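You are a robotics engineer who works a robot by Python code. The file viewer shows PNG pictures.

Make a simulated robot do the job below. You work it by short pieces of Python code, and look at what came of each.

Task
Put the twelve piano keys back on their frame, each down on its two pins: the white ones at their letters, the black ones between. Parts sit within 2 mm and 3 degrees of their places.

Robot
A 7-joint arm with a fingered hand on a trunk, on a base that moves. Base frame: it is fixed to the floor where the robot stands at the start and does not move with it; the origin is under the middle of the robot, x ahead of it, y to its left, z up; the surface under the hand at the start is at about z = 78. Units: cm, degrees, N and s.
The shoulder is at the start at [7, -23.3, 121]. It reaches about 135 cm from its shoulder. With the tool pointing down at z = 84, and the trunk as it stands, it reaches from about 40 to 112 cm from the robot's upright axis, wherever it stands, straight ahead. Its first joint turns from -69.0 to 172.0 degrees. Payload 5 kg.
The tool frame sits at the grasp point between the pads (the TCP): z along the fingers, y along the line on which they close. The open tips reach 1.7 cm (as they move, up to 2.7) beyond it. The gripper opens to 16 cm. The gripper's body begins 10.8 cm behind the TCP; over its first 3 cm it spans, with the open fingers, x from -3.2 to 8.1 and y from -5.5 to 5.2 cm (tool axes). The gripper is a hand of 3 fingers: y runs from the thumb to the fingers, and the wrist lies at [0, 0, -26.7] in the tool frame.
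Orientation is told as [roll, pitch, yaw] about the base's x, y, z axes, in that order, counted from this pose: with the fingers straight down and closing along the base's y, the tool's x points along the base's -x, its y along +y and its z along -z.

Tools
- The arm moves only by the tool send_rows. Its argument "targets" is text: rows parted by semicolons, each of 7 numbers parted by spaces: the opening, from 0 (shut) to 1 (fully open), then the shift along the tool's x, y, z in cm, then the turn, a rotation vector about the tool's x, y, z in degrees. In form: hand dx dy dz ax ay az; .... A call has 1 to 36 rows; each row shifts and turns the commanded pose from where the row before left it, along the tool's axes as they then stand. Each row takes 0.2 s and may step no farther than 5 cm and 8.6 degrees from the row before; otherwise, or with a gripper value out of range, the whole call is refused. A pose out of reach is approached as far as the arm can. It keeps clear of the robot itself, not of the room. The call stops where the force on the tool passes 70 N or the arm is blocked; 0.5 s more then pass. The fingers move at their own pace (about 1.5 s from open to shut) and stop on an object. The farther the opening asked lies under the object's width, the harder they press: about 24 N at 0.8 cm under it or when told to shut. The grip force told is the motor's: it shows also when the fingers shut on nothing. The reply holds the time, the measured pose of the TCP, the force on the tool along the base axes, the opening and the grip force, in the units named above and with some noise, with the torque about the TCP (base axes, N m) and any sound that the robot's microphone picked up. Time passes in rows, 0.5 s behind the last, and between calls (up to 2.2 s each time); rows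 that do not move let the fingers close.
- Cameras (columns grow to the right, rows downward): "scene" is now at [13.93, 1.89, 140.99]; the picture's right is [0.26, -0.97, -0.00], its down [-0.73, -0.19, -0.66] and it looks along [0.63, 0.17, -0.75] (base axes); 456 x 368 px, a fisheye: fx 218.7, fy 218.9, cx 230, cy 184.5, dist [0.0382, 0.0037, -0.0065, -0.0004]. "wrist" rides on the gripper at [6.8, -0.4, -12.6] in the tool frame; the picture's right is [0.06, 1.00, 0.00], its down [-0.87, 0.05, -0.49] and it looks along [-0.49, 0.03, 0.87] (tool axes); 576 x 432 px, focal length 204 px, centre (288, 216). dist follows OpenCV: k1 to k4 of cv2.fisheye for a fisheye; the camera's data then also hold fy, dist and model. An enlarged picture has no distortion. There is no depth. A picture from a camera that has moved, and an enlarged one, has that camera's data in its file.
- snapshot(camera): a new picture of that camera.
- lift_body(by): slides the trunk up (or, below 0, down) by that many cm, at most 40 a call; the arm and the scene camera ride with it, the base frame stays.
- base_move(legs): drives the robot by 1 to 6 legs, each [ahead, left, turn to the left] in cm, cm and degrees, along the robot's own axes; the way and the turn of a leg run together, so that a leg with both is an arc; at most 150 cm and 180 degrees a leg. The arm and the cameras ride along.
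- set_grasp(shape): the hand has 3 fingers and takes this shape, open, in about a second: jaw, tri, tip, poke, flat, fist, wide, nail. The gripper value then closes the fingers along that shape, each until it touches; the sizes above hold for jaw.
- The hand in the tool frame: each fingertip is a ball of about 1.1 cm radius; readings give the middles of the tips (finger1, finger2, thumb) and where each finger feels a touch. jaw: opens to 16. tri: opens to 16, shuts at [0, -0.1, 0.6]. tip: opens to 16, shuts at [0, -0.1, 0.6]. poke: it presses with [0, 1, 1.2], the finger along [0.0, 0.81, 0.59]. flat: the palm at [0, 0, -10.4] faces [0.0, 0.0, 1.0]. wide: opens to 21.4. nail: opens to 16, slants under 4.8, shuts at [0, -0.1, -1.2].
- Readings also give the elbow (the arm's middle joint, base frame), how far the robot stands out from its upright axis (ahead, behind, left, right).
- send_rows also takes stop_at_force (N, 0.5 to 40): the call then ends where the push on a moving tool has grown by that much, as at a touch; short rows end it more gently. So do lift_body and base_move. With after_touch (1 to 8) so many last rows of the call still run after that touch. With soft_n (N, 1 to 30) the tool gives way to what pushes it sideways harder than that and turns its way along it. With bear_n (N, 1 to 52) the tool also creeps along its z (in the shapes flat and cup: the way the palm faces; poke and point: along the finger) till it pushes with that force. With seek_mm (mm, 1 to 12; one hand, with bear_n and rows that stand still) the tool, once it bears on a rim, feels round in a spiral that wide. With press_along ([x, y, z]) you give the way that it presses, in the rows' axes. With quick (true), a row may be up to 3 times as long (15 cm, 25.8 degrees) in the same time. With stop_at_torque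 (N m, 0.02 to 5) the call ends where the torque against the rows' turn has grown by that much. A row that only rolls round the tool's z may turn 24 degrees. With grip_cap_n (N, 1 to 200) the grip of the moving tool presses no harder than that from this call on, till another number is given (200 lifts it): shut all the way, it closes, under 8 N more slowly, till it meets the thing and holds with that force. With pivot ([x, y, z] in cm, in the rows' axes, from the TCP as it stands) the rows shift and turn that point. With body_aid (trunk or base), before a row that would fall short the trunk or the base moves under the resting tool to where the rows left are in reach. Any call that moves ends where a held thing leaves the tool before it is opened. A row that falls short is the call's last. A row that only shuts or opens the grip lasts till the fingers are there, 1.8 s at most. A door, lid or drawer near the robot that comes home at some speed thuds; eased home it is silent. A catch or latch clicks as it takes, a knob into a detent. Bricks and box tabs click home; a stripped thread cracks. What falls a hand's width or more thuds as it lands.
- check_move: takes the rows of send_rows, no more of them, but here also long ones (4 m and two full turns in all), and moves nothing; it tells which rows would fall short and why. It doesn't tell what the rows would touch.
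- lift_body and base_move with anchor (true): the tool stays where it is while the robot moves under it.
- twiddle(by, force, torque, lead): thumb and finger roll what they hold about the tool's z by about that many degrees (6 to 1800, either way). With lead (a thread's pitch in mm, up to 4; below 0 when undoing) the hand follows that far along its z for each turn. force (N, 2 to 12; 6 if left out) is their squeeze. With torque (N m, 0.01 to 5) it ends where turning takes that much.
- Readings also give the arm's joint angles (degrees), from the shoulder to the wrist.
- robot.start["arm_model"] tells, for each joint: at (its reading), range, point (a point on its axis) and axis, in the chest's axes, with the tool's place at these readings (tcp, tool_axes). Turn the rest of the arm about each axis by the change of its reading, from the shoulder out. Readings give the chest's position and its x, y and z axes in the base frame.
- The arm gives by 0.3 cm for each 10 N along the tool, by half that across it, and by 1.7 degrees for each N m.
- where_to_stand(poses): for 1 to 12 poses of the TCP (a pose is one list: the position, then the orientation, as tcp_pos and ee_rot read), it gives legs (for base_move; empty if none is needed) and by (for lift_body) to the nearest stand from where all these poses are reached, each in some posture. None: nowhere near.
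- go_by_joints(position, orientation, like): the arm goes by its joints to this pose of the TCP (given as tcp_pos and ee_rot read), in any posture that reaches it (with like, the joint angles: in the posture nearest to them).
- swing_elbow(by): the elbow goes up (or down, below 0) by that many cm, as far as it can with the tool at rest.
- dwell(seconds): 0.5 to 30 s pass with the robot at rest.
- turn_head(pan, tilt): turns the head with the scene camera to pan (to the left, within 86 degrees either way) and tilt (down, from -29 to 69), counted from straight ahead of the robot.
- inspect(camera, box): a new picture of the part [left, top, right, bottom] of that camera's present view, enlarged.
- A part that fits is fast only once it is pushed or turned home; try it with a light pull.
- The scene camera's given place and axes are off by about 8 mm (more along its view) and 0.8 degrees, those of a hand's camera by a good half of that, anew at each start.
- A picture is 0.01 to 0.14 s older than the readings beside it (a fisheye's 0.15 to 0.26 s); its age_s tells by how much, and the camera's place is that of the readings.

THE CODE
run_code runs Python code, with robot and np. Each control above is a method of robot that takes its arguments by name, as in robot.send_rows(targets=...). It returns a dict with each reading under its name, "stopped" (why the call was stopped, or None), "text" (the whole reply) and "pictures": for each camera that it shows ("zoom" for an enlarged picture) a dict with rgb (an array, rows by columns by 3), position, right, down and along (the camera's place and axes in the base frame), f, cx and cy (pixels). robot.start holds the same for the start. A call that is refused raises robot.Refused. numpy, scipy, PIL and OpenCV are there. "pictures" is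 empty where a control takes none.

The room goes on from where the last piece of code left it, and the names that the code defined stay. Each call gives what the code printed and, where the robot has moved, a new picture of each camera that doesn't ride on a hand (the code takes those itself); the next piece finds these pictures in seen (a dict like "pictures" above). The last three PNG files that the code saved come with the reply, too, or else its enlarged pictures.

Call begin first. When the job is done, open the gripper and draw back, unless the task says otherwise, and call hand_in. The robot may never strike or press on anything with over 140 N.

Request:
begin()

```text
The code runs in /workdir/runs/start0.
clock: 0.0
tcp_pos: [80.07, 2.21, 106.54]
ee_rot: [0.0, 0.1, 0.0]
contact_force: [0.1, -0.6, 0.5]
moment: [-0.02, -0.01, 0.0]
width: 16.01
grasp_force: 0.1
shape: jaw
fingertips: [[1.46, 8.96, 0.64], [-1.6, 9.02, 0.73], [0.07, -9.15, 0.55]]
joint angles: [116.4, 15.1, -104.6, 88.1, -83.7, 25.4, 71.2]
elbow: [56.64, -34.41, 144.67]
trunk travel left (down, up): [-60.0, 34.0]
robot x, y, heading: [0.34, 0.21, -0.3]
stands out: [86.0, 28.0, 28.0, 43.4]
chest position: [0.65, -0.21, 120.96]
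chest axes: [[1.0, 0.0, -0.0051], [0.0, 1.0, 0.0022], [0.0051, -0.0022, 1.0]]
head pan, tilt: [15.0, 48.7]
at 0 s; pictures: scene
```

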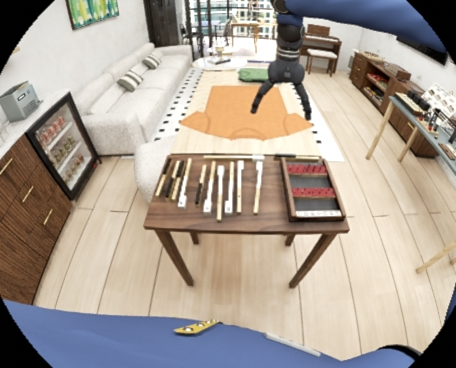

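```python
from PIL import Image
import json
print(robot.start.keys())
print(robot.start['arm_model'])
def save(p,name,scale=1):
    im=Image.fromarray(p['rgb'])
    if scale!=1: im=im.resize((int(im.width*scale),int(im.height*scale)),Image.LANCZOS)
    im.save(name)
r=robot.inspect(camera='scene',box=[140,140,280,240]); z1=r['pictures']['zoom']; save(z1,'a.png')
print({k:v for k,v in z1.items() if k!='rgb'}, z1['rgb'].shape)
r=robot.inspect(camera='scene',box=[260,140,360,240]); z2=r['pictures']['zoom']; save(z2,'b.png')
r=robot.snapshot(camera='wrist'); w=r['pictures']['wrist']; save(w,'c.png',2)
print({k:v for k,v in w.items() if k!='rgb'})
print(r['text'])
```

```text
dict_keys(['stopped', 'text', 'clock', 'tcp_pos', 'ee_rot', 'contact_force', 'moment', 'width', 'grasp_force', 'shape', 'fingertips', 'joint angles', 'elbow', 'trunk travel left (down, up)', 'robot x, y, heading', 'stands out', 'chest position', 'chest axes', 'head pan, tilt', 'pictures', 'arm_model'])
{'at': [116.45, 15.09, -104.55, 88.14, -83.73, 25.44, 71.19], 'range': [[-66.0, 170.0], [-23.0, 147.0], [-147.0, 147.0], [2.0, 144.0], [-84.0, 84.0], [-115.0, 115.0], [-172.0, 172.0]], 'point': [[6.38, -14.26, 0.12], [6.38, -23.05, 0.14], [20.91, -27.43, 7.47], [56.08, -34.1, 24.14], [74.81, 4.06, 21.6], [78.72, 2.72, 13.13], [78.77, 2.7, 7.63]], 'axis': [[0.0, -1.0, 0.0022], [0.4499, -0.002, -0.8931], [0.8623, -0.2595, 0.435], [-0.377, 0.2446, 0.8933], [0.8508, -0.2896, 0.4384], [0.3226, 0.9465, -0.0008], [0.009, -0.0039, -1.0]], 'slides': [False, False, False, False, False, False, False], 'tcp': [78.96, 2.61, -13.54], 'tool_axes': [[-1.0, 0.0002, -0.009], [0.0002, 1.0, -0.0039], [0.009, -0.0039, -1.0]]}
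{'position': array([ 13.93,   1.89, 140.99]), 'right': array([ 0.2588, -0.9659, -0.0034]), 'down': array([-0.7288, -0.1929, -0.6569]), 'along': array([ 0.6339,  0.1725, -0.7539]), 'f': 671.5, 'cx': 296.7, 'cy': 209.1, 'age_s': 0.173} (456, 456, 3)
{'position': array([ 73.32,   1.61, 119.08]), 'right': array([-6.190e-02,  9.981e-01,  8.000e-04]), 'down': array([0.8691, 0.0535, 0.4916]), 'along': array([ 0.4906,  0.0312, -0.8708]), 'f': 204.5, 'cx': 288.0, 'cy': 216.0, 'age_s': 0.063}
taken
at 0 s; pictures: a.png, b.png, c.png
```

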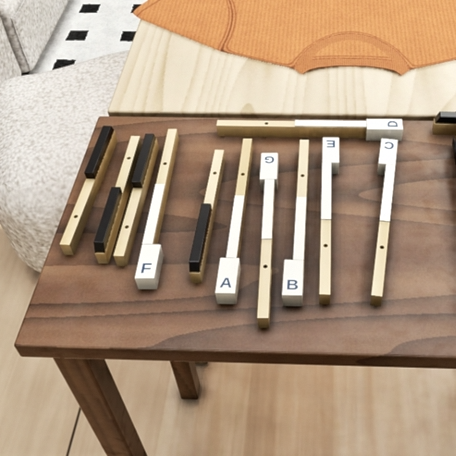

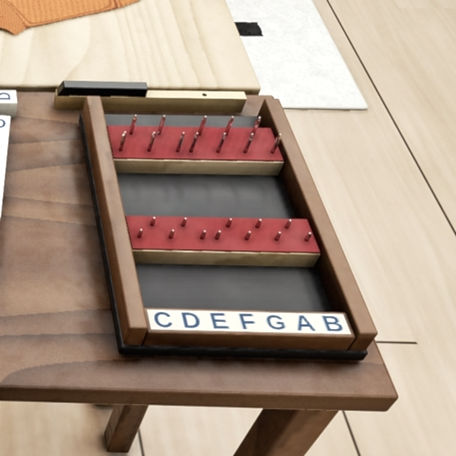

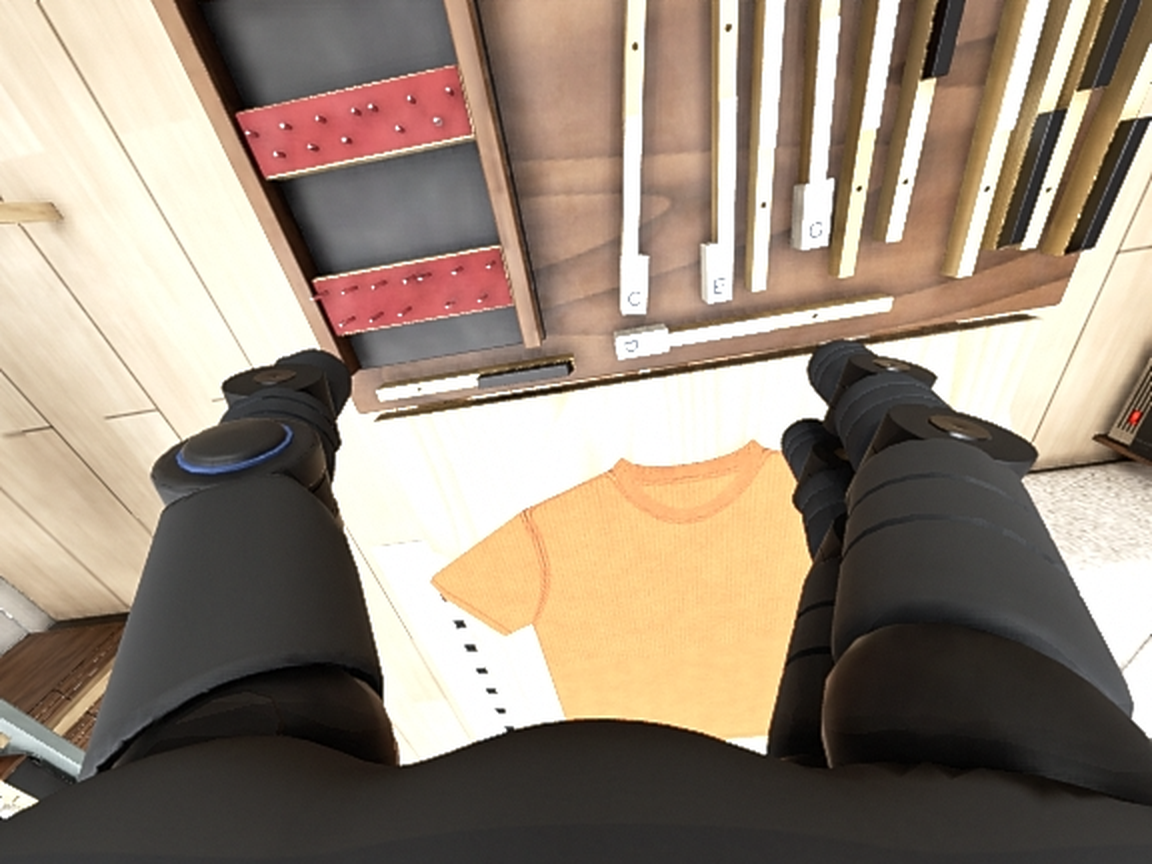

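```python
import cv2
from scipy.spatial.transform import Rotation as Rot
R0=np.diag([-1.,1.,-1.])
def Rfrom(rpy): return Rot.from_euler('xyz',rpy,degrees=True).as_matrix()@R0
def rpyfrom(R): return Rot.from_matrix(R@R0.T).as_euler('xyz',degrees=True)
def ray(p,u,v):
    d=p['along']+p['right']*(u-p['cx'])/p['f']+p['down']*(v-p['cy'])/p['f']
    return d/np.linalg.norm(d)
def onz(p,u,v,z):
    d=ray(p,u,v); t=(z-p['position'][2])/d[2]; return p['position']+t*d
def proj(p,X):
    X=np.asarray(X,float)-p['position']
    zz=X@p['along']
    return np.stack([p['cx']+p['f']*(X@p['right'])/zz,p['cy']+p['f']*(X@p['down'])/zz],-1)
def ortho(p,z,x0,x1,y0,y1,s=20,grid=5):
    # image: up=+x, left=+y
    xs=x1-np.arange(int((x1-x0)*s))/s; ys=y1-np.arange(int((y1-y0)*s))/s
    X,Y=np.meshgrid(xs,ys,indexing='ij')
    uv=proj(p,np.stack([X,Y,np.full_like(X,z)],-1)).astype(np.float32)
    im=cv2.remap(p['rgb'],uv[...,0],uv[...,1],cv2.INTER_CUBIC)
    if grid:
        for x in np.arange(np.ceil(x0/grid)*grid,x1,grid):
            r=int((x1-x)*s); cv2.line(im,(0,r),(12,r),(0,255,0),1); cv2.putText(im,'%g'%x,(14,r+4),0,0.45,(0,160,0),1)
        for y in np.arange(np.ceil(y0/grid)*grid,y1,grid):
            c=int((y1-y)*s); cv2.line(im,(c,0),(c,12),(0,255,0),1); cv2.putText(im,'%g'%y,(c-8,26),0,0.45,(0,160,0),1)
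    return im
def sv(im,name): Image.fromarray(im).save(name)
r=robot.inspect(camera='scene',box=[135,120,365,260]); z3=r['pictures']['zoom']; print(z3['rgb'].shape,z3['f'])
sv(ortho(z3,78,40,100,-30,60,12),'a.png')
sv(ortho(w,78,40,100,-30,60,12),'b.png')
r=robot.inspect(camera='wrist',box=[100,20,300,220]); z4=r['pictures']['zoom']; print(z4['rgb'].shape,z4['f']); save(z4,'c.png',1.5)
```

```text
(456, 456, 3) 378.3
(432, 576, 3) 441.7
at 0 s; pictures: a.png, b.png, c.png
```

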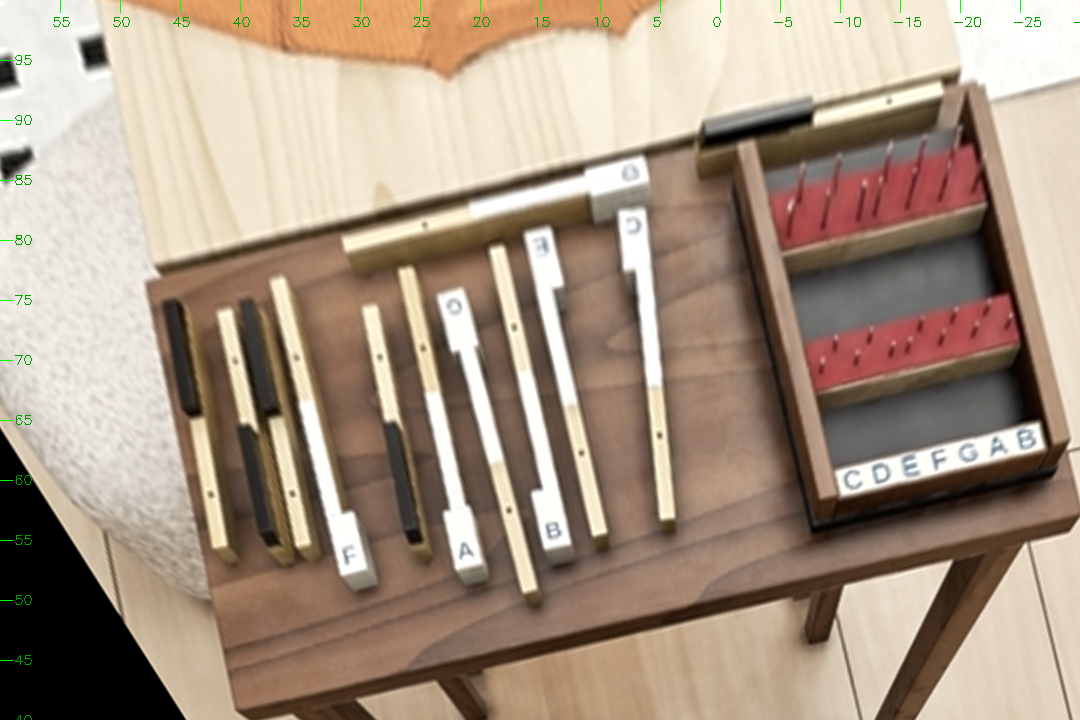

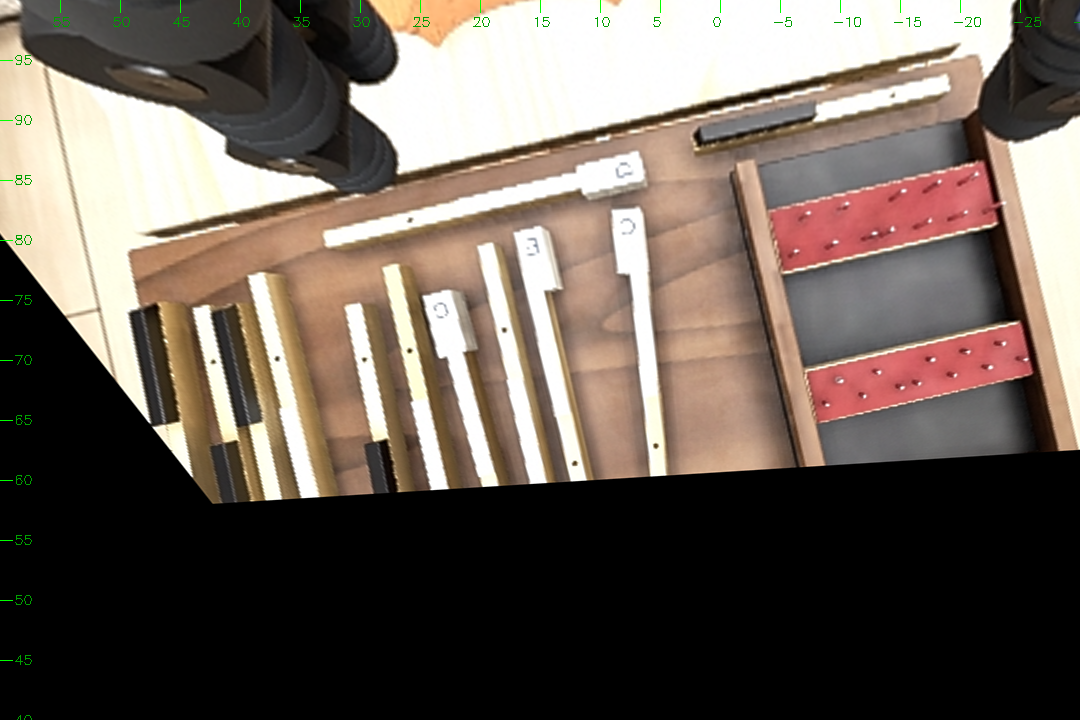

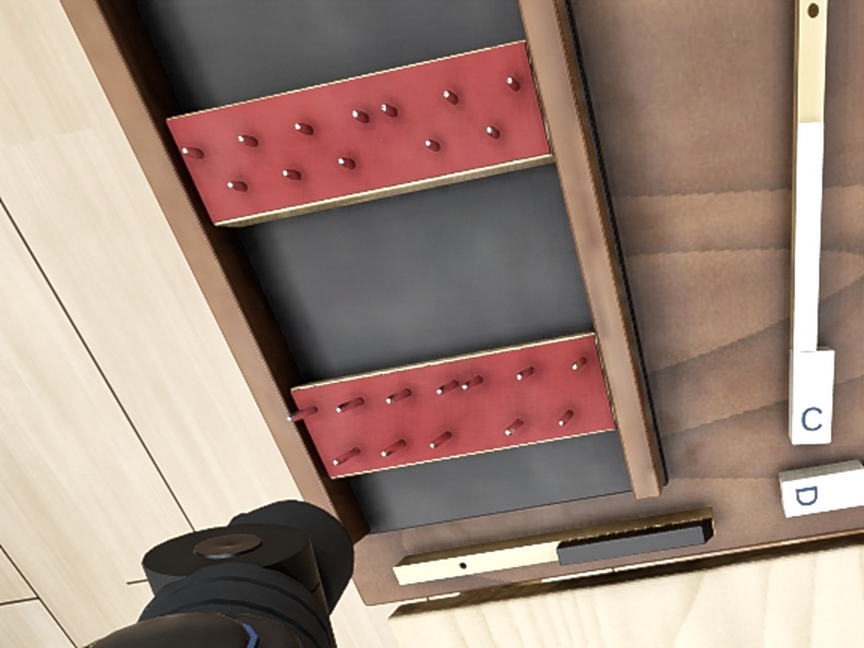

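```python
S={'r':robot.start,'hand':1.0}
LOG=[]
def upd(r):
    if 'tcp_pos' in r: S['r']=r
    return r
def pose(r=None):
    r=r or S['r']; return np.array(r['tcp_pos'],float),Rfrom(r['ee_rot'])
def brief(r=None):
    r=r or S['r']
    print('t',r['clock'],'pos',r['tcp_pos'],'rot',r['ee_rot'],'F',r['contact_force'],'M',r['moment'],'w',r['width'],'g',r['grasp_force'],'stop',r['stopped'])
def mkrows(p0,Ra,way,hand,step=4.0,astep=7.0):
    rows=[];p=p0.copy();R=Ra.copy()
    for (p1,R1) in way:
        p1=np.array(p1,float)
        rv=Rot.from_matrix(R.T@R1).as_rotvec(degrees=True)
        n=int(max(1,np.ceil(np.linalg.norm(p1-p)/step),np.ceil(np.linalg.norm(rv)/astep)))
        dp=(p1-p)/n; dR=Rot.from_rotvec(rv/n,degrees=True).as_matrix()
        for i in range(n):
            rows.append([hand,*(R.T@dp),*(rv/n)]); R=R@dR; p=p+dp
    return rows
def txt(rows): return '; '.join(' '.join('%.4f'%x for x in r) for r in rows)
def send(rows,**kw):
    r=None
    for i in range(0,len(rows),36):
        r=upd(robot.send_rows(targets=txt(rows[i:i+36]),**kw))
        if r['stopped']: print('STOP',r['stopped']); break
    return r
def goto(p1,R1=None,hand=None,step=4.0,astep=7.0,**kw):
    p,R=pose()
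    if R1 is None: R1=R
    if hand is not None: S['hand']=hand
    return send(mkrows(p,R,[(p1,R1)],S['hand'],step,astep),**kw)
def chk(p1,R1):
    p,R=pose()
    return robot.check_move(targets=txt(mkrows(p,R,[(p1,R1)],S['hand'])[:36]))['text']
for i in range(4):
    r=upd(robot.dwell(seconds=0.5)); brief()
print(r['text'])
print(chk([68,-14,102],Rfrom([0,0,12])))
```

```text
t 0.5 pos [80.06, 2.18, 106.51] rot [0.1, 0.1, 0.0] F [-0.7, 1.2, -0.9] M [-0.02, -0.02, 0.01] w 16.01 g 0.0 stop None
t 1.0 pos [80.06, 2.17, 106.51] rot [0.1, 0.1, 0.0] F [0.0, 0.1, 0.9] M [0.0, -0.02, -0.02] w 16.01 g 0.1 stop None
t 1.5 pos [80.07, 2.17, 106.52] rot [0.1, 0.1, 0.0] F [0.6, 0.0, 0.3] M [-0.02, 0.02, -0.02] w 16.01 g 0.1 stop None
t 2.0 pos [80.07, 2.17, 106.51] rot [0.1, 0.1, 0.0] F [0.6, 0.3, 1.1] M [-0.05, -0.02, 0.0] w 16.01 g 0.1 stop None
clock: 2.0
tcp_pos: [80.07, 2.17, 106.51]
ee_rot: [0.1, 0.1, 0.0]
contact_force: [0.6, 0.3, 1.1]
mean force: [0.14, -0.04, -0.01]
moment: [-0.05, -0.02, 0.0]
width: 16.01
grasp_force: 0.1
shape: jaw
fingertips: [[1.46, 8.96, 0.64], [-1.6, 9.02, 0.73], [0.07, -9.15, 0.55]]
joint angles: [116.4, 15.1, -104.5, 88.2, -83.7, 25.5, 71.2]
elbow: [56.77, -34.46, 144.71]
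trunk travel left (down, up): [-60.0, 34.0]
robot x, y, heading: [0.34, 0.21, -0.3]
stands out: [86.1, 28.0, 28.0, 43.5]
chest position: [0.66, -0.21, 120.96]
chest axes: [[1.0, 0.0, -0.0051], [0.0, 1.0, 0.0022], [0.0051, -0.0022, 1.0]]
head pan, tilt: [15.0, 48.7]
every row is in reach
fingertips at the last pose, as now bent (base frame): [[64.5, -5.4, 101.5], [67.5, -4.8, 101.5], [69.8, -22.9, 101.7]]
at 2 s; pictures: scene
```

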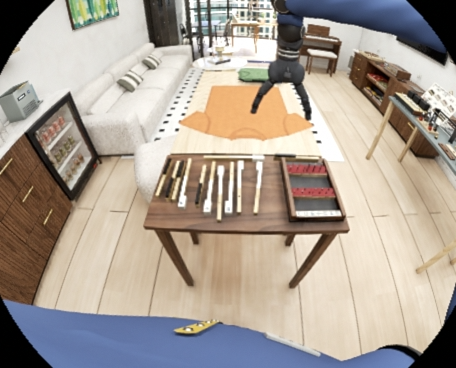

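```python
import time
t=time.time()
r=goto([80,-12.5,96],Rfrom([0,0,12])); brief(); print(r['joint angles'],r['elbow'],time.time()-t)
def snap(cam='wrist',box=None):
    if box is None:
        r=robot.snapshot(camera=cam); p=r['pictures'][cam]
    else:
        r=robot.inspect(camera=cam,box=[float(b) for b in box]); p=r['pictures']['zoom']
    p=dict(p); p['tcp']=pose(); p['box']=box; return p
t=time.time()
w=snap(); save(w,'a.png',2)
z=snap(box=[192,40,384,184]); save(z,'b.png',2); print({k:v for k,v in z.items() if k!='rgb'})
z=snap(box=[192,150,384,294]); save(z,'c.png',2)
print(time.time()-t)
```

```text
t 3.5 pos [80.16, -12.58, 96.36] rot [-0.2, 0.0, 12.1] F [0.3, 0.6, -0.1] M [-0.02, 0.0, -0.02] w 16.02 g 0.1 stop None
[119.3, 25.5, -121.5, 98.3, -68.7, 23.0, 57.8] [53.12, -44.55, 144.83] 1.481571912765503
{'position': array([ 73.57, -14.53, 108.92]), 'right': array([-0.271 ,  0.9625, -0.0018]), 'down': array([0.8383, 0.237 , 0.491 ]), 'along': array([ 0.4732,  0.1316, -0.8711]), 'f': 613.5, 'cx': 288.0, 'cy': 528.0, 'age_s': 0.093, 'tcp': (array([ 80.16, -12.58,  96.36]), array([[-9.77783237e-01, -2.09617286e-01,  7.31705333e-04],
       [-2.09618563e-01,  9.77777280e-01, -3.41310044e-03],
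       [ 0.00000000e+00, -3.49065142e-03, -9.99993908e-01]])), 'box': [192, 40, 384, 184]}
5.053232431411743
at 3 s; pictures: scene, a.png, b.png, c.png
```

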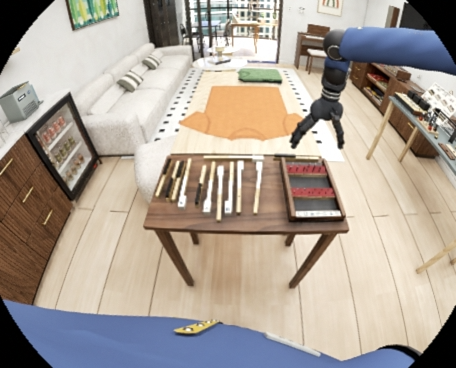

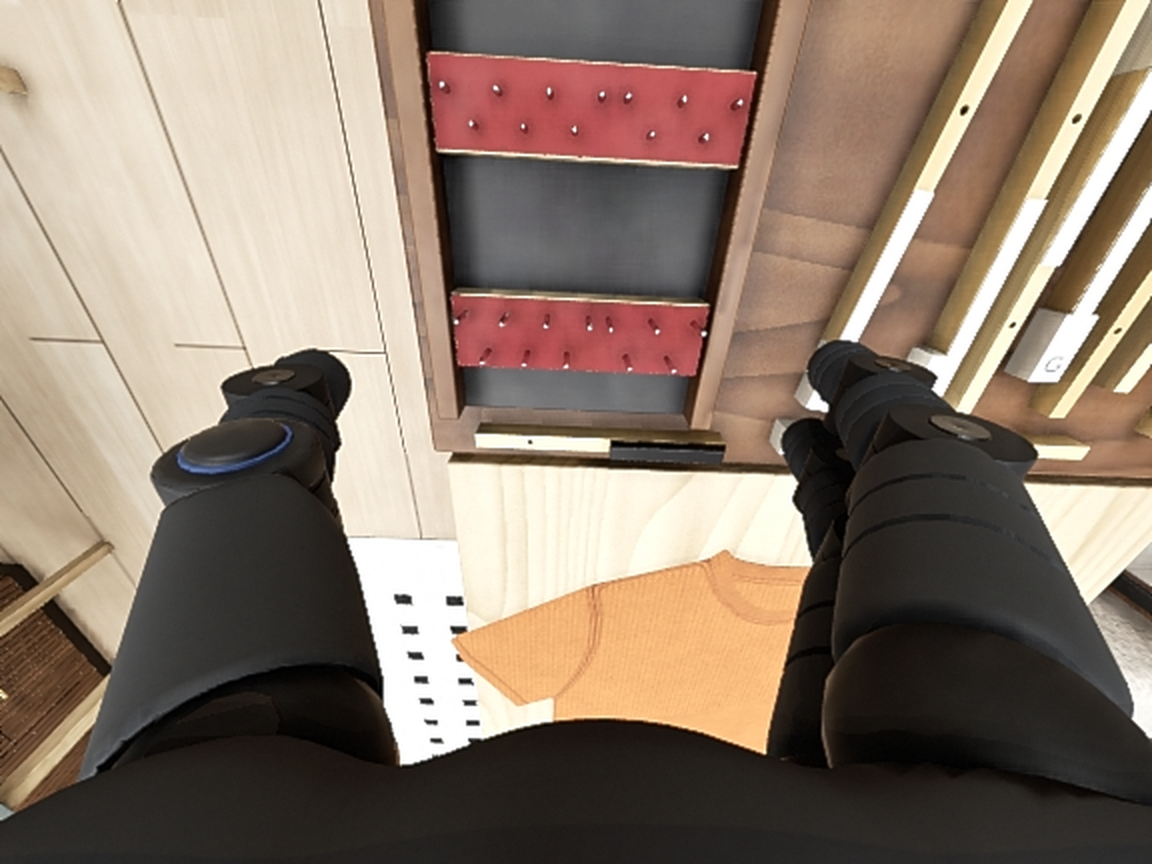

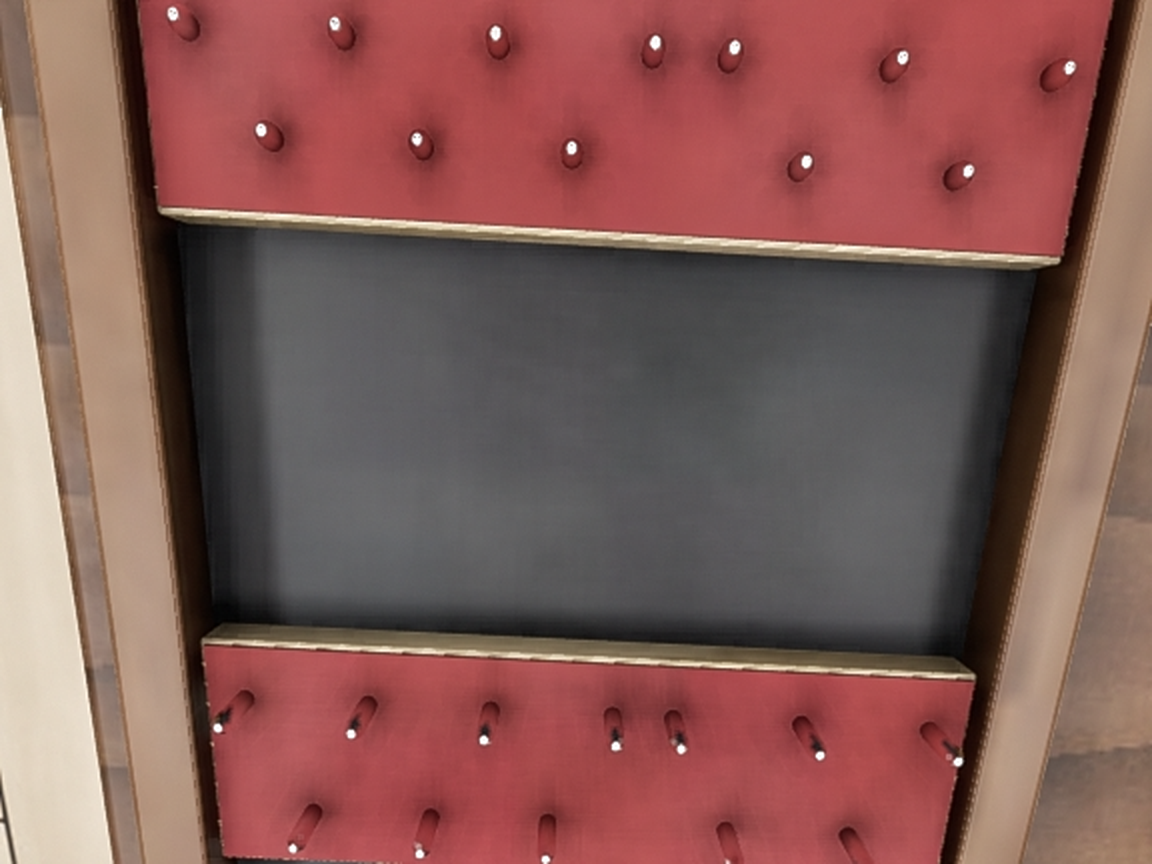

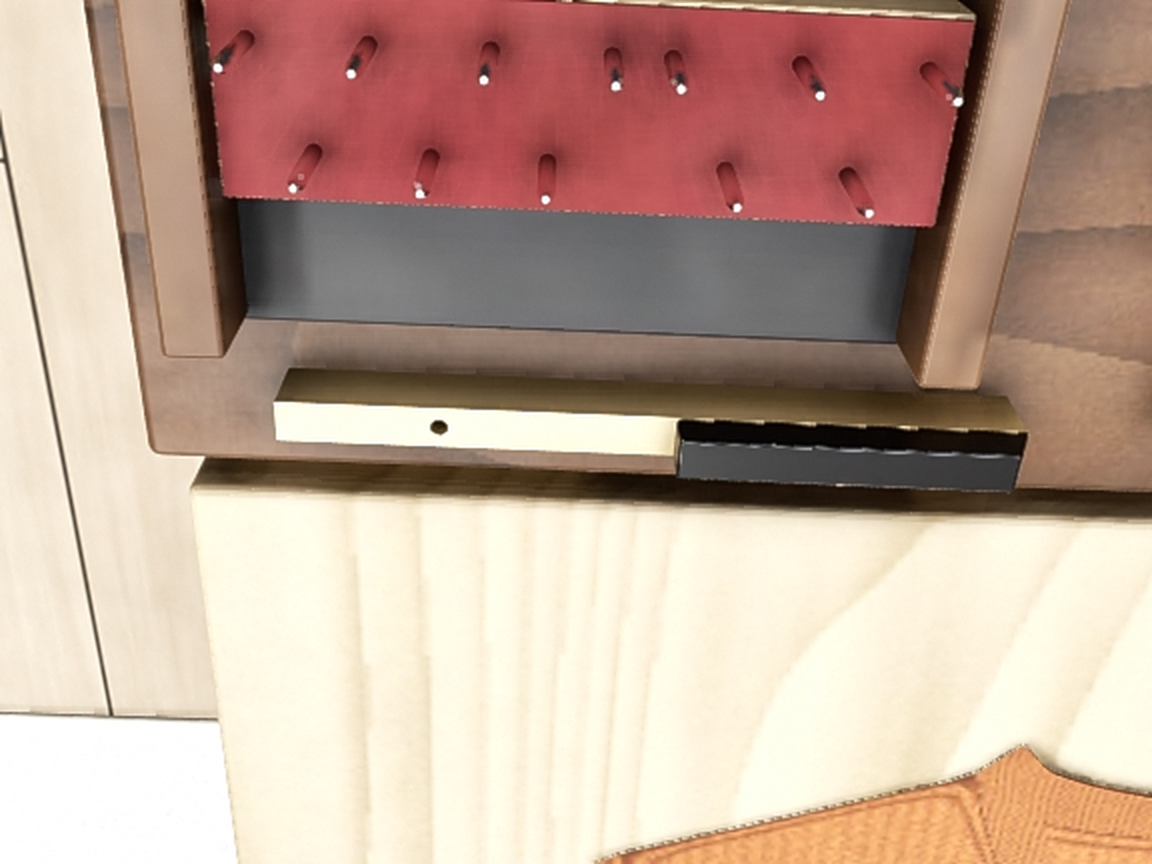

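```python
def settle(s=0.5):
    return upd(robot.dwell(seconds=s))
r=settle(); brief(); r=settle(); brief()
def nomcam():
    # nominal full wrist camera from the present pose
    p,R=pose()
    return dict(position=p+R@CAMT, right=R@CAMR[:,0],down=R@CAMR[:,1],along=R@CAMR[:,2],f=204.5,cx=288.,cy=216.)
w=snap(); p,R=pose()
CAMT=R.T@(w['position']-p); CAMR=R.T@np.stack([w['right'],w['down'],w['along']],1)
print(CAMT,CAMR)
def boxfor(X,margin=6,minw=96):
    uv=proj(nomcam(),np.array(X,float).reshape(-1,3))
    lo=uv.min(0)-margin; hi=uv.max(0)+margin; c=(lo+hi)/2
    W=max(hi[0]-lo[0],(hi[1]-lo[1])*4/3,minw); H=W*3/4
    W=min(W,576);H=min(H,432)
    l=np.clip(c[0]-W/2,0,576-W); t=np.clip(c[1]-H/2,0,432-H)
    return [int(round(l)),int(round(t)),int(round(l+W)),int(round(t+H))]
# rough frame
for uv in [(173,15),(1070,68),(218,727),(958,762)]:
    zz=dict(position=np.array([73.57,-14.53,108.92]),right=np.array([-0.271,0.9625,-0.0018]),down=np.array([0.8383,0.237,0.491]),along=np.array([0.4732,0.1316,-0.8711]),f=613.5,cx=288.,cy=528.)
    print(onz(zz,uv[0]/2,uv[1]/2,82),onz(zz,uv[0]/2,uv[1]/2,84))
```

```text
t 4.0 pos [80.2, -12.63, 96.36] rot [-0.1, 0.0, 12.0] F [-0.1, 0.0, 0.0] M [0.0, 0.03, 0.03] w 16.02 g 0.0 stop None
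t 4.5 pos [80.2, -12.61, 96.37] rot [-0.1, 0.1, 12.0] F [0.0, 0.0, 0.5] M [-0.03, 0.0, 0.02] w 16.02 g 0.1 stop None
[  6.93390727  -0.55626399 -12.43696508] [[ 0.06307749 -0.86814975 -0.49217869]
 [ 0.99802245  0.05406232  0.03248103]
 [-0.00163179 -0.49321107  0.86988695]]
[ 70.45327264 -22.59505145  82.        ] [ 70.68482743 -21.99586486  84.        ]
[66.96485308 -7.55617141 82.        ] [67.45557722 -8.07428646 84.        ]
[ 82.36650442 -20.24516434  82.        ] [ 81.71297512 -19.82056075  84.        ]
[78.68472799 -4.34042233 82.        ] [78.30473334 -5.09744891 84.        ]
at 4 s; pictures: scene
```

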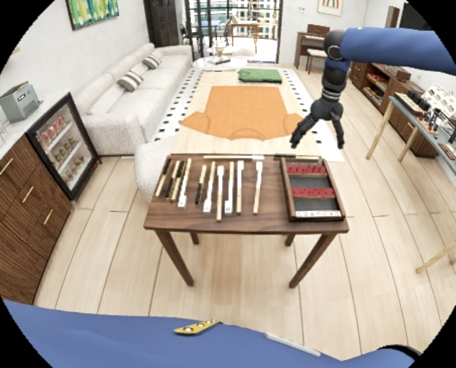

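```python
FR=np.array([[70.5,-22.6,83],[67,-7.5,83],[85,-20.5,83],[81.5,-4.3,83]])
views=[]
def takeview(pos,rpy,X=FR,margin=10):
    goto(pos,Rfrom(rpy)); settle(); 
    z=snap(box=boxfor(X,margin)); p,R=pose()
    print(pos,rpy,'->',np.round(p-pos,2),S['r']['ee_rot'],'camT',np.round(R.T@(z['position']-p),2),z['box'],S['r']['chest position'],S['r']['joint angles'])
    views.append(z); return z
for pos,rpy in [([80,-12.5,96],[0,0,12]),([74,-14,92],[0,0,12]),([68,-15,92],[0,0,12]),([72,-8,94],[0,0,12]),([72,-20,94],[0,0,12]),([74,-14,94],[0,0,-25]),([74,-14,94],[0,0,50])]:
    z=takeview(pos,rpy)
save(views[1],'a.png',1.5);save(views[2],'b.png',1.5);save(views[6],'c.png',1.5)
```

```text
[80, -12.5, 96] [0, 0, 12] -> [-0.12  0.02 -0.09] [-0.1, 0.1, 12.0] camT [  6.67  -0.54 -12.65] [181, 33, 407, 202] [0.58, -0.42, 120.95] [119.5, 25.4, -121.9, 98.7, -68.0, 23.1, 58.3]
[74, -14, 92] [0, 0, 12] -> [-0.09 -0.05 -0.44] [0.0, -0.3, 12.1] camT [  6.92  -0.44 -12.84] [191, 106, 394, 259] [0.57, -0.34, 121.05] [118.1, 29.9, -121.9, 108.8, -66.2, 16.9, 63.7]
[68, -15, 92] [0, 0, 12] -> [-0.2  -0.02  0.28] [0.0, 0.1, 12.1] camT [  6.75  -0.45 -12.69] [205, 168, 366, 289] [0.55, -0.45, 120.91] [119.7, 33.1, -120.8, 117.3, -67.0, 15.5, 68.6]
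[72, -8, 94] [0, 0, 12] -> [ 0.04  0.1  -0.2 ] [-0.1, 0.1, 12.1] camT [  6.75  -0.49 -12.63] [135, 107, 326, 250] [0.49, -0.35, 120.83] [118.7, 25.2, -118.7, 109.4, -67.0, 19.0, 69.4]
[72, -20, 94] [0, 0, 12] -> [-0.29  0.24  0.22] [0.3, 0.0, 11.8] camT [  6.8   -0.47 -12.64] [247, 141, 414, 267] [0.63, -0.44, 120.93] [121.5, 35.8, -122.8, 112.3, -68.2, 18.1, 60.9]
[74, -14, 94] [0, 0, -25] -> [ 0.44  0.01 -0.11] [0.0, -0.1, -25.1] camT [  6.78  -0.51 -12.49] [161, 61, 428, 261] [0.47, -0.3, 120.83] [117.5, 30.5, -118.3, 107.5, -70.2, 18.0, 99.4]
[74, -14, 94] [0, 0, 50] -> [-0.08 -0.11  0.1 ] [0.1, 0.1, 49.9] camT [  6.71  -0.46 -12.52] [146, 67, 405, 262] [0.62, -0.27, 121.12] [122.4, 28.3, -125.7, 108.7, -63.3, 20.6, 26.4]
at 19 s; pictures: scene, a.png, b.png, c.png
```

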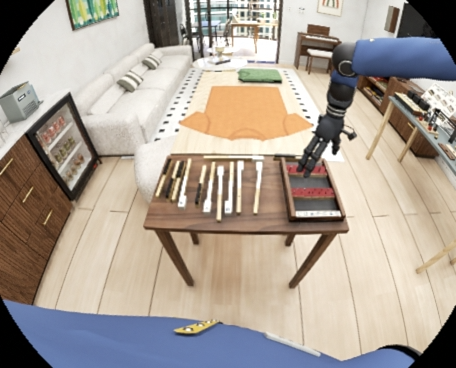

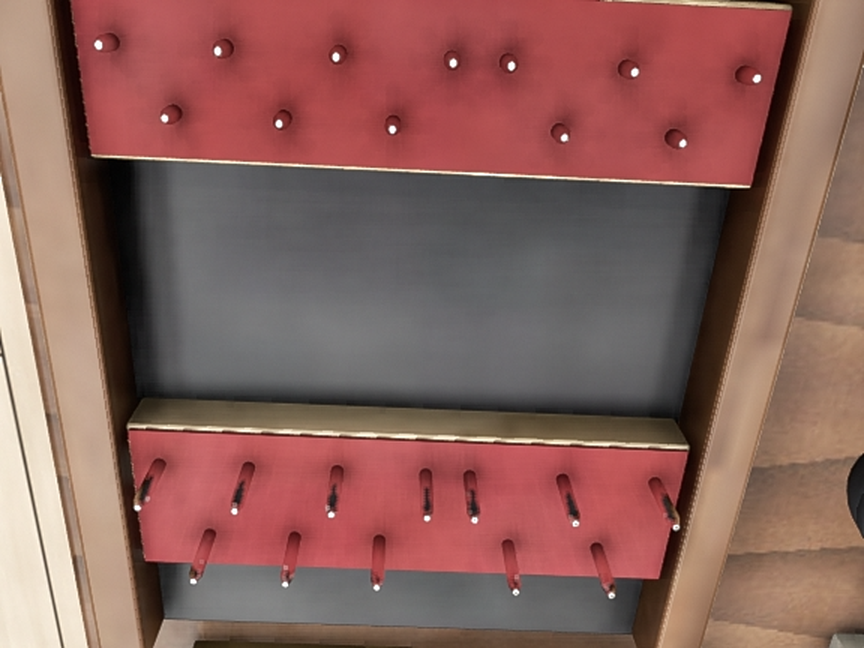

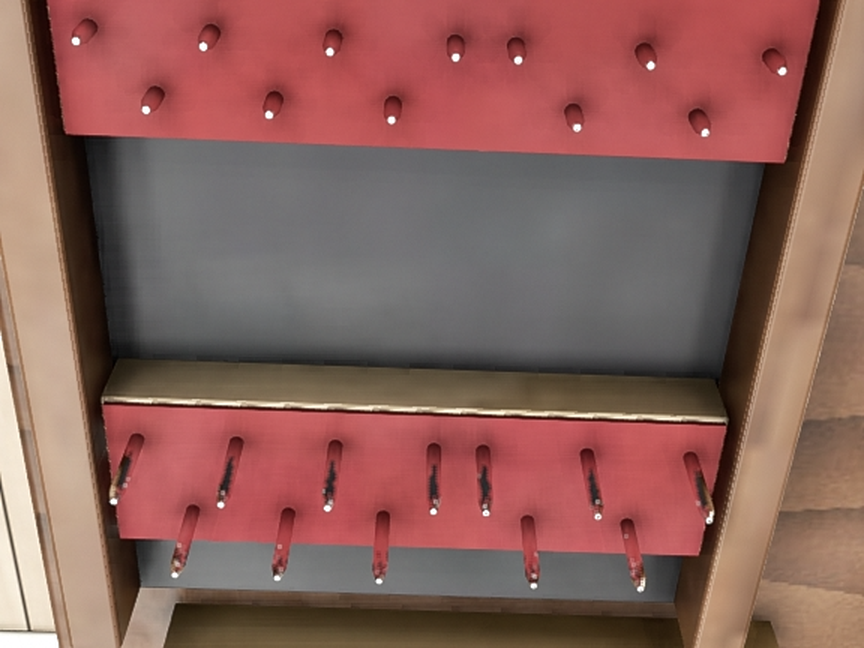

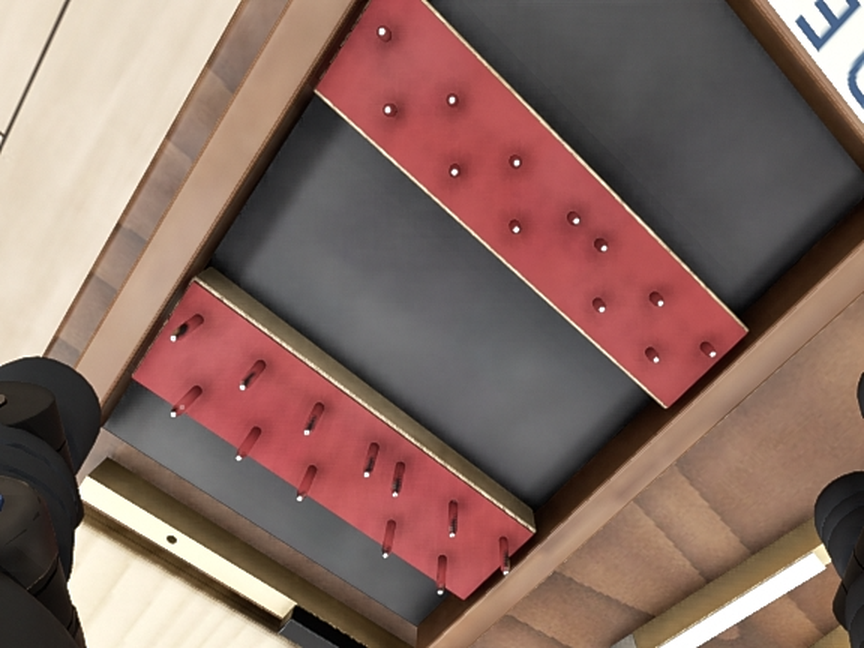

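```python
from scipy import ndimage as ndi
from scipy.optimize import least_squares
def dots(p,thr=175,amax=120):
    im=p['rgb'].astype(float); m=im.min(2)
    lab,n=ndi.label(m>thr); out=[]
    for i,sl in enumerate(ndi.find_objects(lab)):
        a=(lab[sl]==i+1).sum(); h=sl[0].stop-sl[0].start; w_=sl[1].stop-sl[1].start
        if a<3 or a>amax or max(h,w_)>2*min(h,w_)+1: continue
        y0,y1,x0,x1=max(sl[0].start-1,0),sl[0].stop+1,max(sl[1].start-1,0),sl[1].stop+1
        ww=np.clip(m[y0:y1,x0:x1]-130,0,90); 
        cy,cx=ndi.center_of_mass(ww); out.append((cx+x0,cy+y0,a))
    return np.array(out)
# hand-picked in view 1 (1.5x picture)
v1={'FB':(99,44),'FA':(217,50),'FG':(336,56),'FF':(453,62),'FE':(511,65),'FD':(634,71),'FC':(757,77),
    'FA#':(165,118),'FG#':(279,123),'FF#':(392,128),'FD#':(564,137),'FC#':(682,143),
    'BB':(138,507),'BA':(234,511),'BG':(331,514),'BF':(427,517),'BE':(474,519),'BD':(575,523),'BC':(676,526),
    'BA#':(194,581),'BG#':(285,584),'BF#':(376,587),'BD#':(516,591),'BC#':(611,595)}
v2={'FB':(76,40),'FA':(203,45),'FG':(329,50),'FF':(455,56),'FE':(518,58),'FD':(650,64),'FC':(782,69),
    'FA#':(146,108),'FG#':(269,114),'FF#':(391,119),'FD#':(577,126),'FC#':(705,131),
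    'BB':(113,501),'BA':(221,504),'BG':(328,508),'BF':(434,511),'BE':(486,512),'BD':(598,516),'BC':(710,520),
    'BA#':(175,574),'BG#':(277,577),'BF#':(379,580),'BD#':(533,584),'BC#':(641,588)}
v6={'FB':(381,31),'FA':(452,99),'FG':(516,162),'FF':(576,220),'FE':(603,247),'FD':(659,302),'FC':(712,353),
    'FA#':(387,110),'FG#':(454,172),'FF#':(516,229),'FD#':(602,308),'FC#':(656,358),
    'BB':(173,335),'BA':(242,386),'BG':(307,431),'BF':(367,474),'BE':(395,494),'BD':(452,534),'BC':(505,571),
    'BA#':(174,414),'BG#':(238,457),'BF#':(299,497),'BD#':(385,554),'BC#':(440,591)}
def tri(ps,uvs):
    A=np.zeros((3,3));b=np.zeros(3)
    for p,uv in zip(ps,uvs):
        d=ray(p,*uv); M=np.eye(3)-np.outer(d,d); A+=M; b+=M@p['position']
    return np.linalg.solve(A,b)
names=list(v1)
P0={k:tri([views[1],views[2],views[6]],[np.array(v[k])/1.5 for v in (v1,v2,v6)]) for k in names}
for k in names: print(k,np.round(P0[k],2))
for z in views:
    d=dots(z); uv=proj(z,np.array([P0[k] for k in names]))
    D=np.linalg.norm(uv[:,None]-d[None,:,:2],axis=2)
    print(len(d),np.round(D.min(1),1))
```

```text
FB [ 70.84 -22.81  81.48]
FA [ 70.2  -20.08  81.49]
FG [ 69.58 -17.35  81.4 ]
FF [ 68.94 -14.61  81.46]
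FE [ 68.64 -13.24  81.33]
FD [ 67.97 -10.34  81.35]
FC [67.28 -7.44 81.4 ]
FA# [ 72.08 -21.1   81.38]
FG# [ 71.43 -18.35  81.43]
FF# [ 70.78 -15.62  81.46]
FD# [ 69.81 -11.45  81.44]
FC# [69.14 -8.56 81.43]
BB [ 82.52 -20.13  83.04]
BA [ 82.   -17.38  82.89]
BG [ 81.31 -14.63  82.94]
BF [ 80.7  -11.87  82.89]
BE [ 80.42 -10.5   82.83]
BD [79.74 -7.58 82.83]
BC [79.06 -4.67 82.82]
BA# [ 84.87 -18.14  82.9 ]
BG# [ 84.33 -15.41  82.77]
BF# [ 83.69 -12.65  82.75]
BD# [82.7  -8.42 82.71]
BC# [82.02 -5.49 82.73]
25 [12.  11.2 11.9 11.1 12.2 12.  11.  12.1 11.3 10.6 10.3 10.1  7.9  9.2
  8.6  8.8  9.1  9.1  8.8  8.8  9.5  9.2  8.9  9.1]
24 [6.2 6.  6.4 6.5 7.  7.7 7.5 5.7 5.9 5.8 6.1 6.7 3.1 3.2 3.4 3.4 3.6 4.2
 4.6 2.5 2.9 3.  3.5 3.8]
24 [5.1 5.4 5.6 5.3 6.  5.5 5.4 5.2 4.7 5.  5.2 5.  4.2 4.  3.9 3.9 4.1 3.9
 2.6 3.6 4.1 4.4 4.6 2.2]
24 [5.1 4.6 5.4 5.  5.7 5.4 5.  5.8 5.4 4.7 4.7 4.4 3.5 4.9 4.7 5.2 5.2 5.2
 5.  4.9 5.3 5.2 5.1 5.4]
24 [7.4 7.5 7.7 7.4 8.1 8.2 7.2 7.4 7.2 7.1 7.  7.1 6.9 7.1 6.4 6.2 6.9 6.8
 6.7 6.3 7.4 7.4 7.1 6.5]
109 [6.  6.4 6.6 7.2 7.2 8.1 8.3 5.8 6.1 6.8 7.2 7.8 5.8 5.3 5.3 5.5 5.6 5.7
 5.9 4.8 5.  5.2 5.1 5.3]
95 [4.2 4.2 4.1 4.3 4.1 3.9 4.4 4.1 4.2 4.3 4.3 4.2 3.6 3.2 3.7 3.7 3.3 3.4
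 3.4 3.8 2.9 2.9 3.  3.1]
at 19 s; pictures: none, as the robot has not moved
```

```python
def camR(p): 
    M=np.stack([p['right'],p['down'],p['along']],1); U,_,Vt=np.linalg.svd(M); return U@Vt
def withpose(p,pos,Rc):
    q=dict(p); q['position']=pos; q['right'],q['down'],q['along']=Rc[:,0],Rc[:,1],Rc[:,2]; return q
def match(z,PP,zc=None,maxd=14):
    d=dots(z); uv=proj(zc or z,PP)
    D=np.linalg.norm(uv[:,None]-d[None,:,:2],axis=2); j=D.argmin(1)
    off=np.median(d[j,:2]-uv,0); uv=uv+off
    D=np.linalg.norm(uv[:,None]-d[None,:,:2],axis=2); j=D.argmin(1)
    ok=D.min(1)<5
    return d[j,:2],ok
PP=np.array([P0[k] for k in names])
obs=[match(z,PP) for z in views]; print([o[1].sum() for o in obs])
def ba(views,obs,src='cam',st=0.1,sr=0.05,usef=True):
    n=len(views)
    def cams(x):
        out=[]
        for i,z in enumerate(views):
            Rc=camR(z); e=x[7+6*i:13+6*i]
            base=z['position'] if src=='cam' else z['tcp'][0]+z['tcp'][1]@np.array([6.8,-0.4,-12.6])
            q=withpose(z,base+Rc@x[3:6]+e[:3],Rot.from_rotvec(e[3:],degrees=True).as_matrix()@Rc@Rot.from_rotvec(x[:3],degrees=True).as_matrix())
            q['f']=z['f']*(1+x[6]); out.append(q)
        return out
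    def res(x):
        X=x[7+6*n:].reshape(-1,3); r=[]
        for q,(uv,ok) in zip(cams(x),obs): r.append(((proj(q,X)-uv)[ok]/0.3).ravel())
        e=x[7:7+6*n].reshape(n,6); r.append((e[:,:3]/st).ravel()); r.append((e[:,3:]/sr).ravel())
        r.append(x[:3]/0.5); r.append(x[3:6]/0.4); r.append([x[6]/(0.02 if usef else 1e-5)])
        return np.concatenate(r)
    s=least_squares(res,np.concatenate([np.zeros(7+6*n),PP.ravel()]),loss='soft_l1',f_scale=2)
    x=s.x; cov=np.linalg.inv(s.jac.T@s.jac)
    print(src,'cost',s.cost,'corr',np.round(x[:7],3),'sd',np.round(np.sqrt(np.diag(cov))[:7],3)); print(np.round(x[7:7+6*n].reshape(n,6),3))
    X=x[7+6*n:].reshape(-1,3)
    print('rms px',[round(float(np.sqrt(((proj(q,X)-uv)[ok]**2).mean())),2) for q,(uv,ok) in zip(cams(x),obs)])
    return x,X
x1,X1=ba(views,obs,'cam'); x2,X2=ba(views,obs,'tcp')
print(np.round(X1,2))
```

```text
[np.int64(24), np.int64(24), np.int64(24), np.int64(24), np.int64(24), np.int64(24), np.int64(24)]
cam cost 31.73029301605821 corr [-0.242  0.216  0.375 -0.045  0.465  0.245  0.002] sd [0.136 0.22  0.318 0.128 0.252 0.388 0.003]
[[-0.006  0.033  0.006  0.004 -0.01   0.002]
 [ 0.086 -0.03  -0.074 -0.024 -0.012  0.027]
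 [-0.048 -0.007 -0.033  0.034 -0.013 -0.002]
 [ 0.001 -0.01   0.058 -0.039 -0.003 -0.03 ]
 [ 0.048  0.024 -0.061  0.007  0.03  -0.058]
 [-0.035 -0.016  0.04   0.006 -0.002  0.041]
 [-0.04   0.007  0.063  0.008  0.013  0.013]]
rms px [0.07, 0.07, 0.27, 0.11, 0.09, 0.11, 0.09]
tcp cost 32.774664314106886 corr [-0.273  0.289  0.216 -0.19   0.527  0.251  0.002] sd [0.136 0.219 0.311 0.128 0.256 0.393 0.003]
[[ 0.103  0.014  0.022  0.003 -0.021  0.002]
 [-0.064 -0.029  0.125 -0.021 -0.008  0.028]
 [-0.025  0.007  0.016  0.036 -0.015 -0.001]
 [ 0.007 -0.021  0.049 -0.04  -0.002 -0.03 ]
 [ 0.034  0.015 -0.053  0.007  0.032 -0.057]
 [-0.023 -0.012 -0.101  0.01  -0.     0.039]
 [-0.023  0.027 -0.051  0.004  0.013  0.015]]
rms px [0.07, 0.08, 0.27, 0.11, 0.09, 0.11, 0.09]
[[ 71.14 -22.26  82.32]
 [ 70.55 -19.63  82.33]
 [ 69.95 -16.99  82.32]
 [ 69.35 -14.36  82.33]
 [ 69.06 -13.04  82.34]
 [ 68.42 -10.24  82.34]
 [ 67.79  -7.44  82.34]
 [ 72.31 -20.61  82.32]
 [ 71.72 -17.98  82.32]
 [ 71.12 -15.34  82.33]
 [ 70.21 -11.31  82.33]
 [ 69.58  -8.51  82.33]
 [ 82.42 -19.71  83.83]
 [ 81.84 -17.08  83.82]
 [ 81.23 -14.44  83.83]
 [ 80.64 -11.81  83.83]
 [ 80.34 -10.5   83.84]
 [ 79.71  -7.7   83.84]
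 [ 79.08  -4.88  83.8 ]
 [ 84.59 -17.84  83.82]
 [ 83.99 -15.21  83.83]
 [ 83.4  -12.57  83.83]
 [ 82.48  -8.54  83.83]
 [ 81.87  -5.72  83.78]]
at 19 s; pictures: none, as the robot has not moved
```

```python
CORR=x1[:7].copy()
def corrected(z,mix=0.5):
    Rc=camR(z)
    base=z['position']*(1-mix)+mix*(z['tcp'][0]+z['tcp'][1]@np.array([6.8,-0.45,-12.6]))
    q=withpose(z,base+Rc@CORR[3:6],Rc@Rot.from_rotvec(CORR[:3],degrees=True).as_matrix()); q['f']=z['f']*(1+CORR[6]); return q
PIN={k:X1[i] for i,k in enumerate(names)}; PP=X1.copy()
def pnp(z,keys=None,verbose=True):
    q0=corrected(z); keys=keys or names; X=np.array([PIN[k] for k in keys])
    uv,ok=match(z,X,q0); Rc=camR(q0)
    def cam(e): return withpose(q0,q0['position']+e[:3],Rot.from_rotvec(e[3:],degrees=True).as_matrix()@Rc)
    def res(e): return np.concatenate([((proj(cam(e),X)-uv)[ok]/0.3).ravel(),e[:3]/0.1,e[3:]/0.08])
    s=least_squares(res,np.zeros(6),loss='soft_l1',f_scale=2)
    if verbose: print('pnp n',ok.sum(),np.round(s.x,3),'rms',np.sqrt(((proj(cam(s.x),X)-uv)[ok]**2).mean()).round(2))
    return cam(s.x)
cv=[pnp(z) for z in views]
def T(idx,uvs,sc=1.5):
    ps=[cv[i] for i in idx]; uvs=[(np.array(u)+0.5)/sc-0.5 for u in uvs]; X=tri(ps,uvs)
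    return np.round(X,2),[np.round(proj(p,X)-u,1) for p,u in zip(ps,uvs)]
print('front rail back corner B side',T([1,2,6],[(90,155),(64,134),(315,91)]))
print('front rail back corner C side',T([1,2,6],[(750,186),(785,162),(666,407)]))
print('back rail front corner B side',T([1,2,6],[(129,429),(104,403),(194,280)]))
print('back rail front corner C side',T([1,2,6],[(689,449),(727,423),(535,532)]))
print('back rail back corner B',T([1,2,6],[(145,561),(120,538),(132,377)]))
print('back rail bottom B',T([1,2,6],[(143,398),(119,358),(209,267)]))
save(views[0],'a.png',1.5);save(views[5],'b.png',1.5);save(views[3],'c.png',1.5)
```

```text
pnp n 24 [ 0.057  0.002  0.029  0.004 -0.035  0.002] rms 0.06
pnp n 24 [ 0.023 -0.035  0.042 -0.038 -0.019  0.026] rms 0.07
pnp n 24 [-0.024 -0.012  0.006  0.058 -0.024  0.003] rms 0.26
pnp n 24 [ 0.027 -0.009  0.067 -0.073 -0.011 -0.037] rms 0.1
pnp n 24 [ 0.053  0.013 -0.037  0.005  0.042 -0.06 ] rms 0.08
pnp n 24 [-0.041 -0.053 -0.013  0.012 -0.001  0.047] rms 0.1
pnp n 24 [-0.003  0.035  0.023  0.021  0.022  0.017] rms 0.09
front rail back corner B side (array([ 73.9 , -22.5 ,  81.32]), [array([0.6, 0.2]), array([0.7, 0.6]), array([-0.4, -1.2])])
front rail back corner C side (array([70.19, -5.98, 81.16]), [array([0., 0.]), array([-0.7, -0.4]), array([0.2, 0.4])])
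back rail front corner B side (array([ 81.54, -20.75,  81.23]), [array([-0. , -0.2]), array([-0.2, -0.1]), array([0.1, 0.3])])
back rail front corner C side (array([77.7 , -4.36, 81.38]), [array([-0.2, -0.2]), array([-0., -0.]), array([0. , 0.2])])
back rail back corner B (array([ 86.17, -19.7 ,  81.38]), [array([-0.1, -0.2]), array([0.2, 0.1]), array([-0.1,  0. ])])
back rail bottom B (array([ 81.64, -20.89,  79.03]), [array([0.2, 0.5]), array([-0.2, -0.2]), array([ 0.2, -0.2])])
at 19 s; pictures: a.png, b.png, c.png
```

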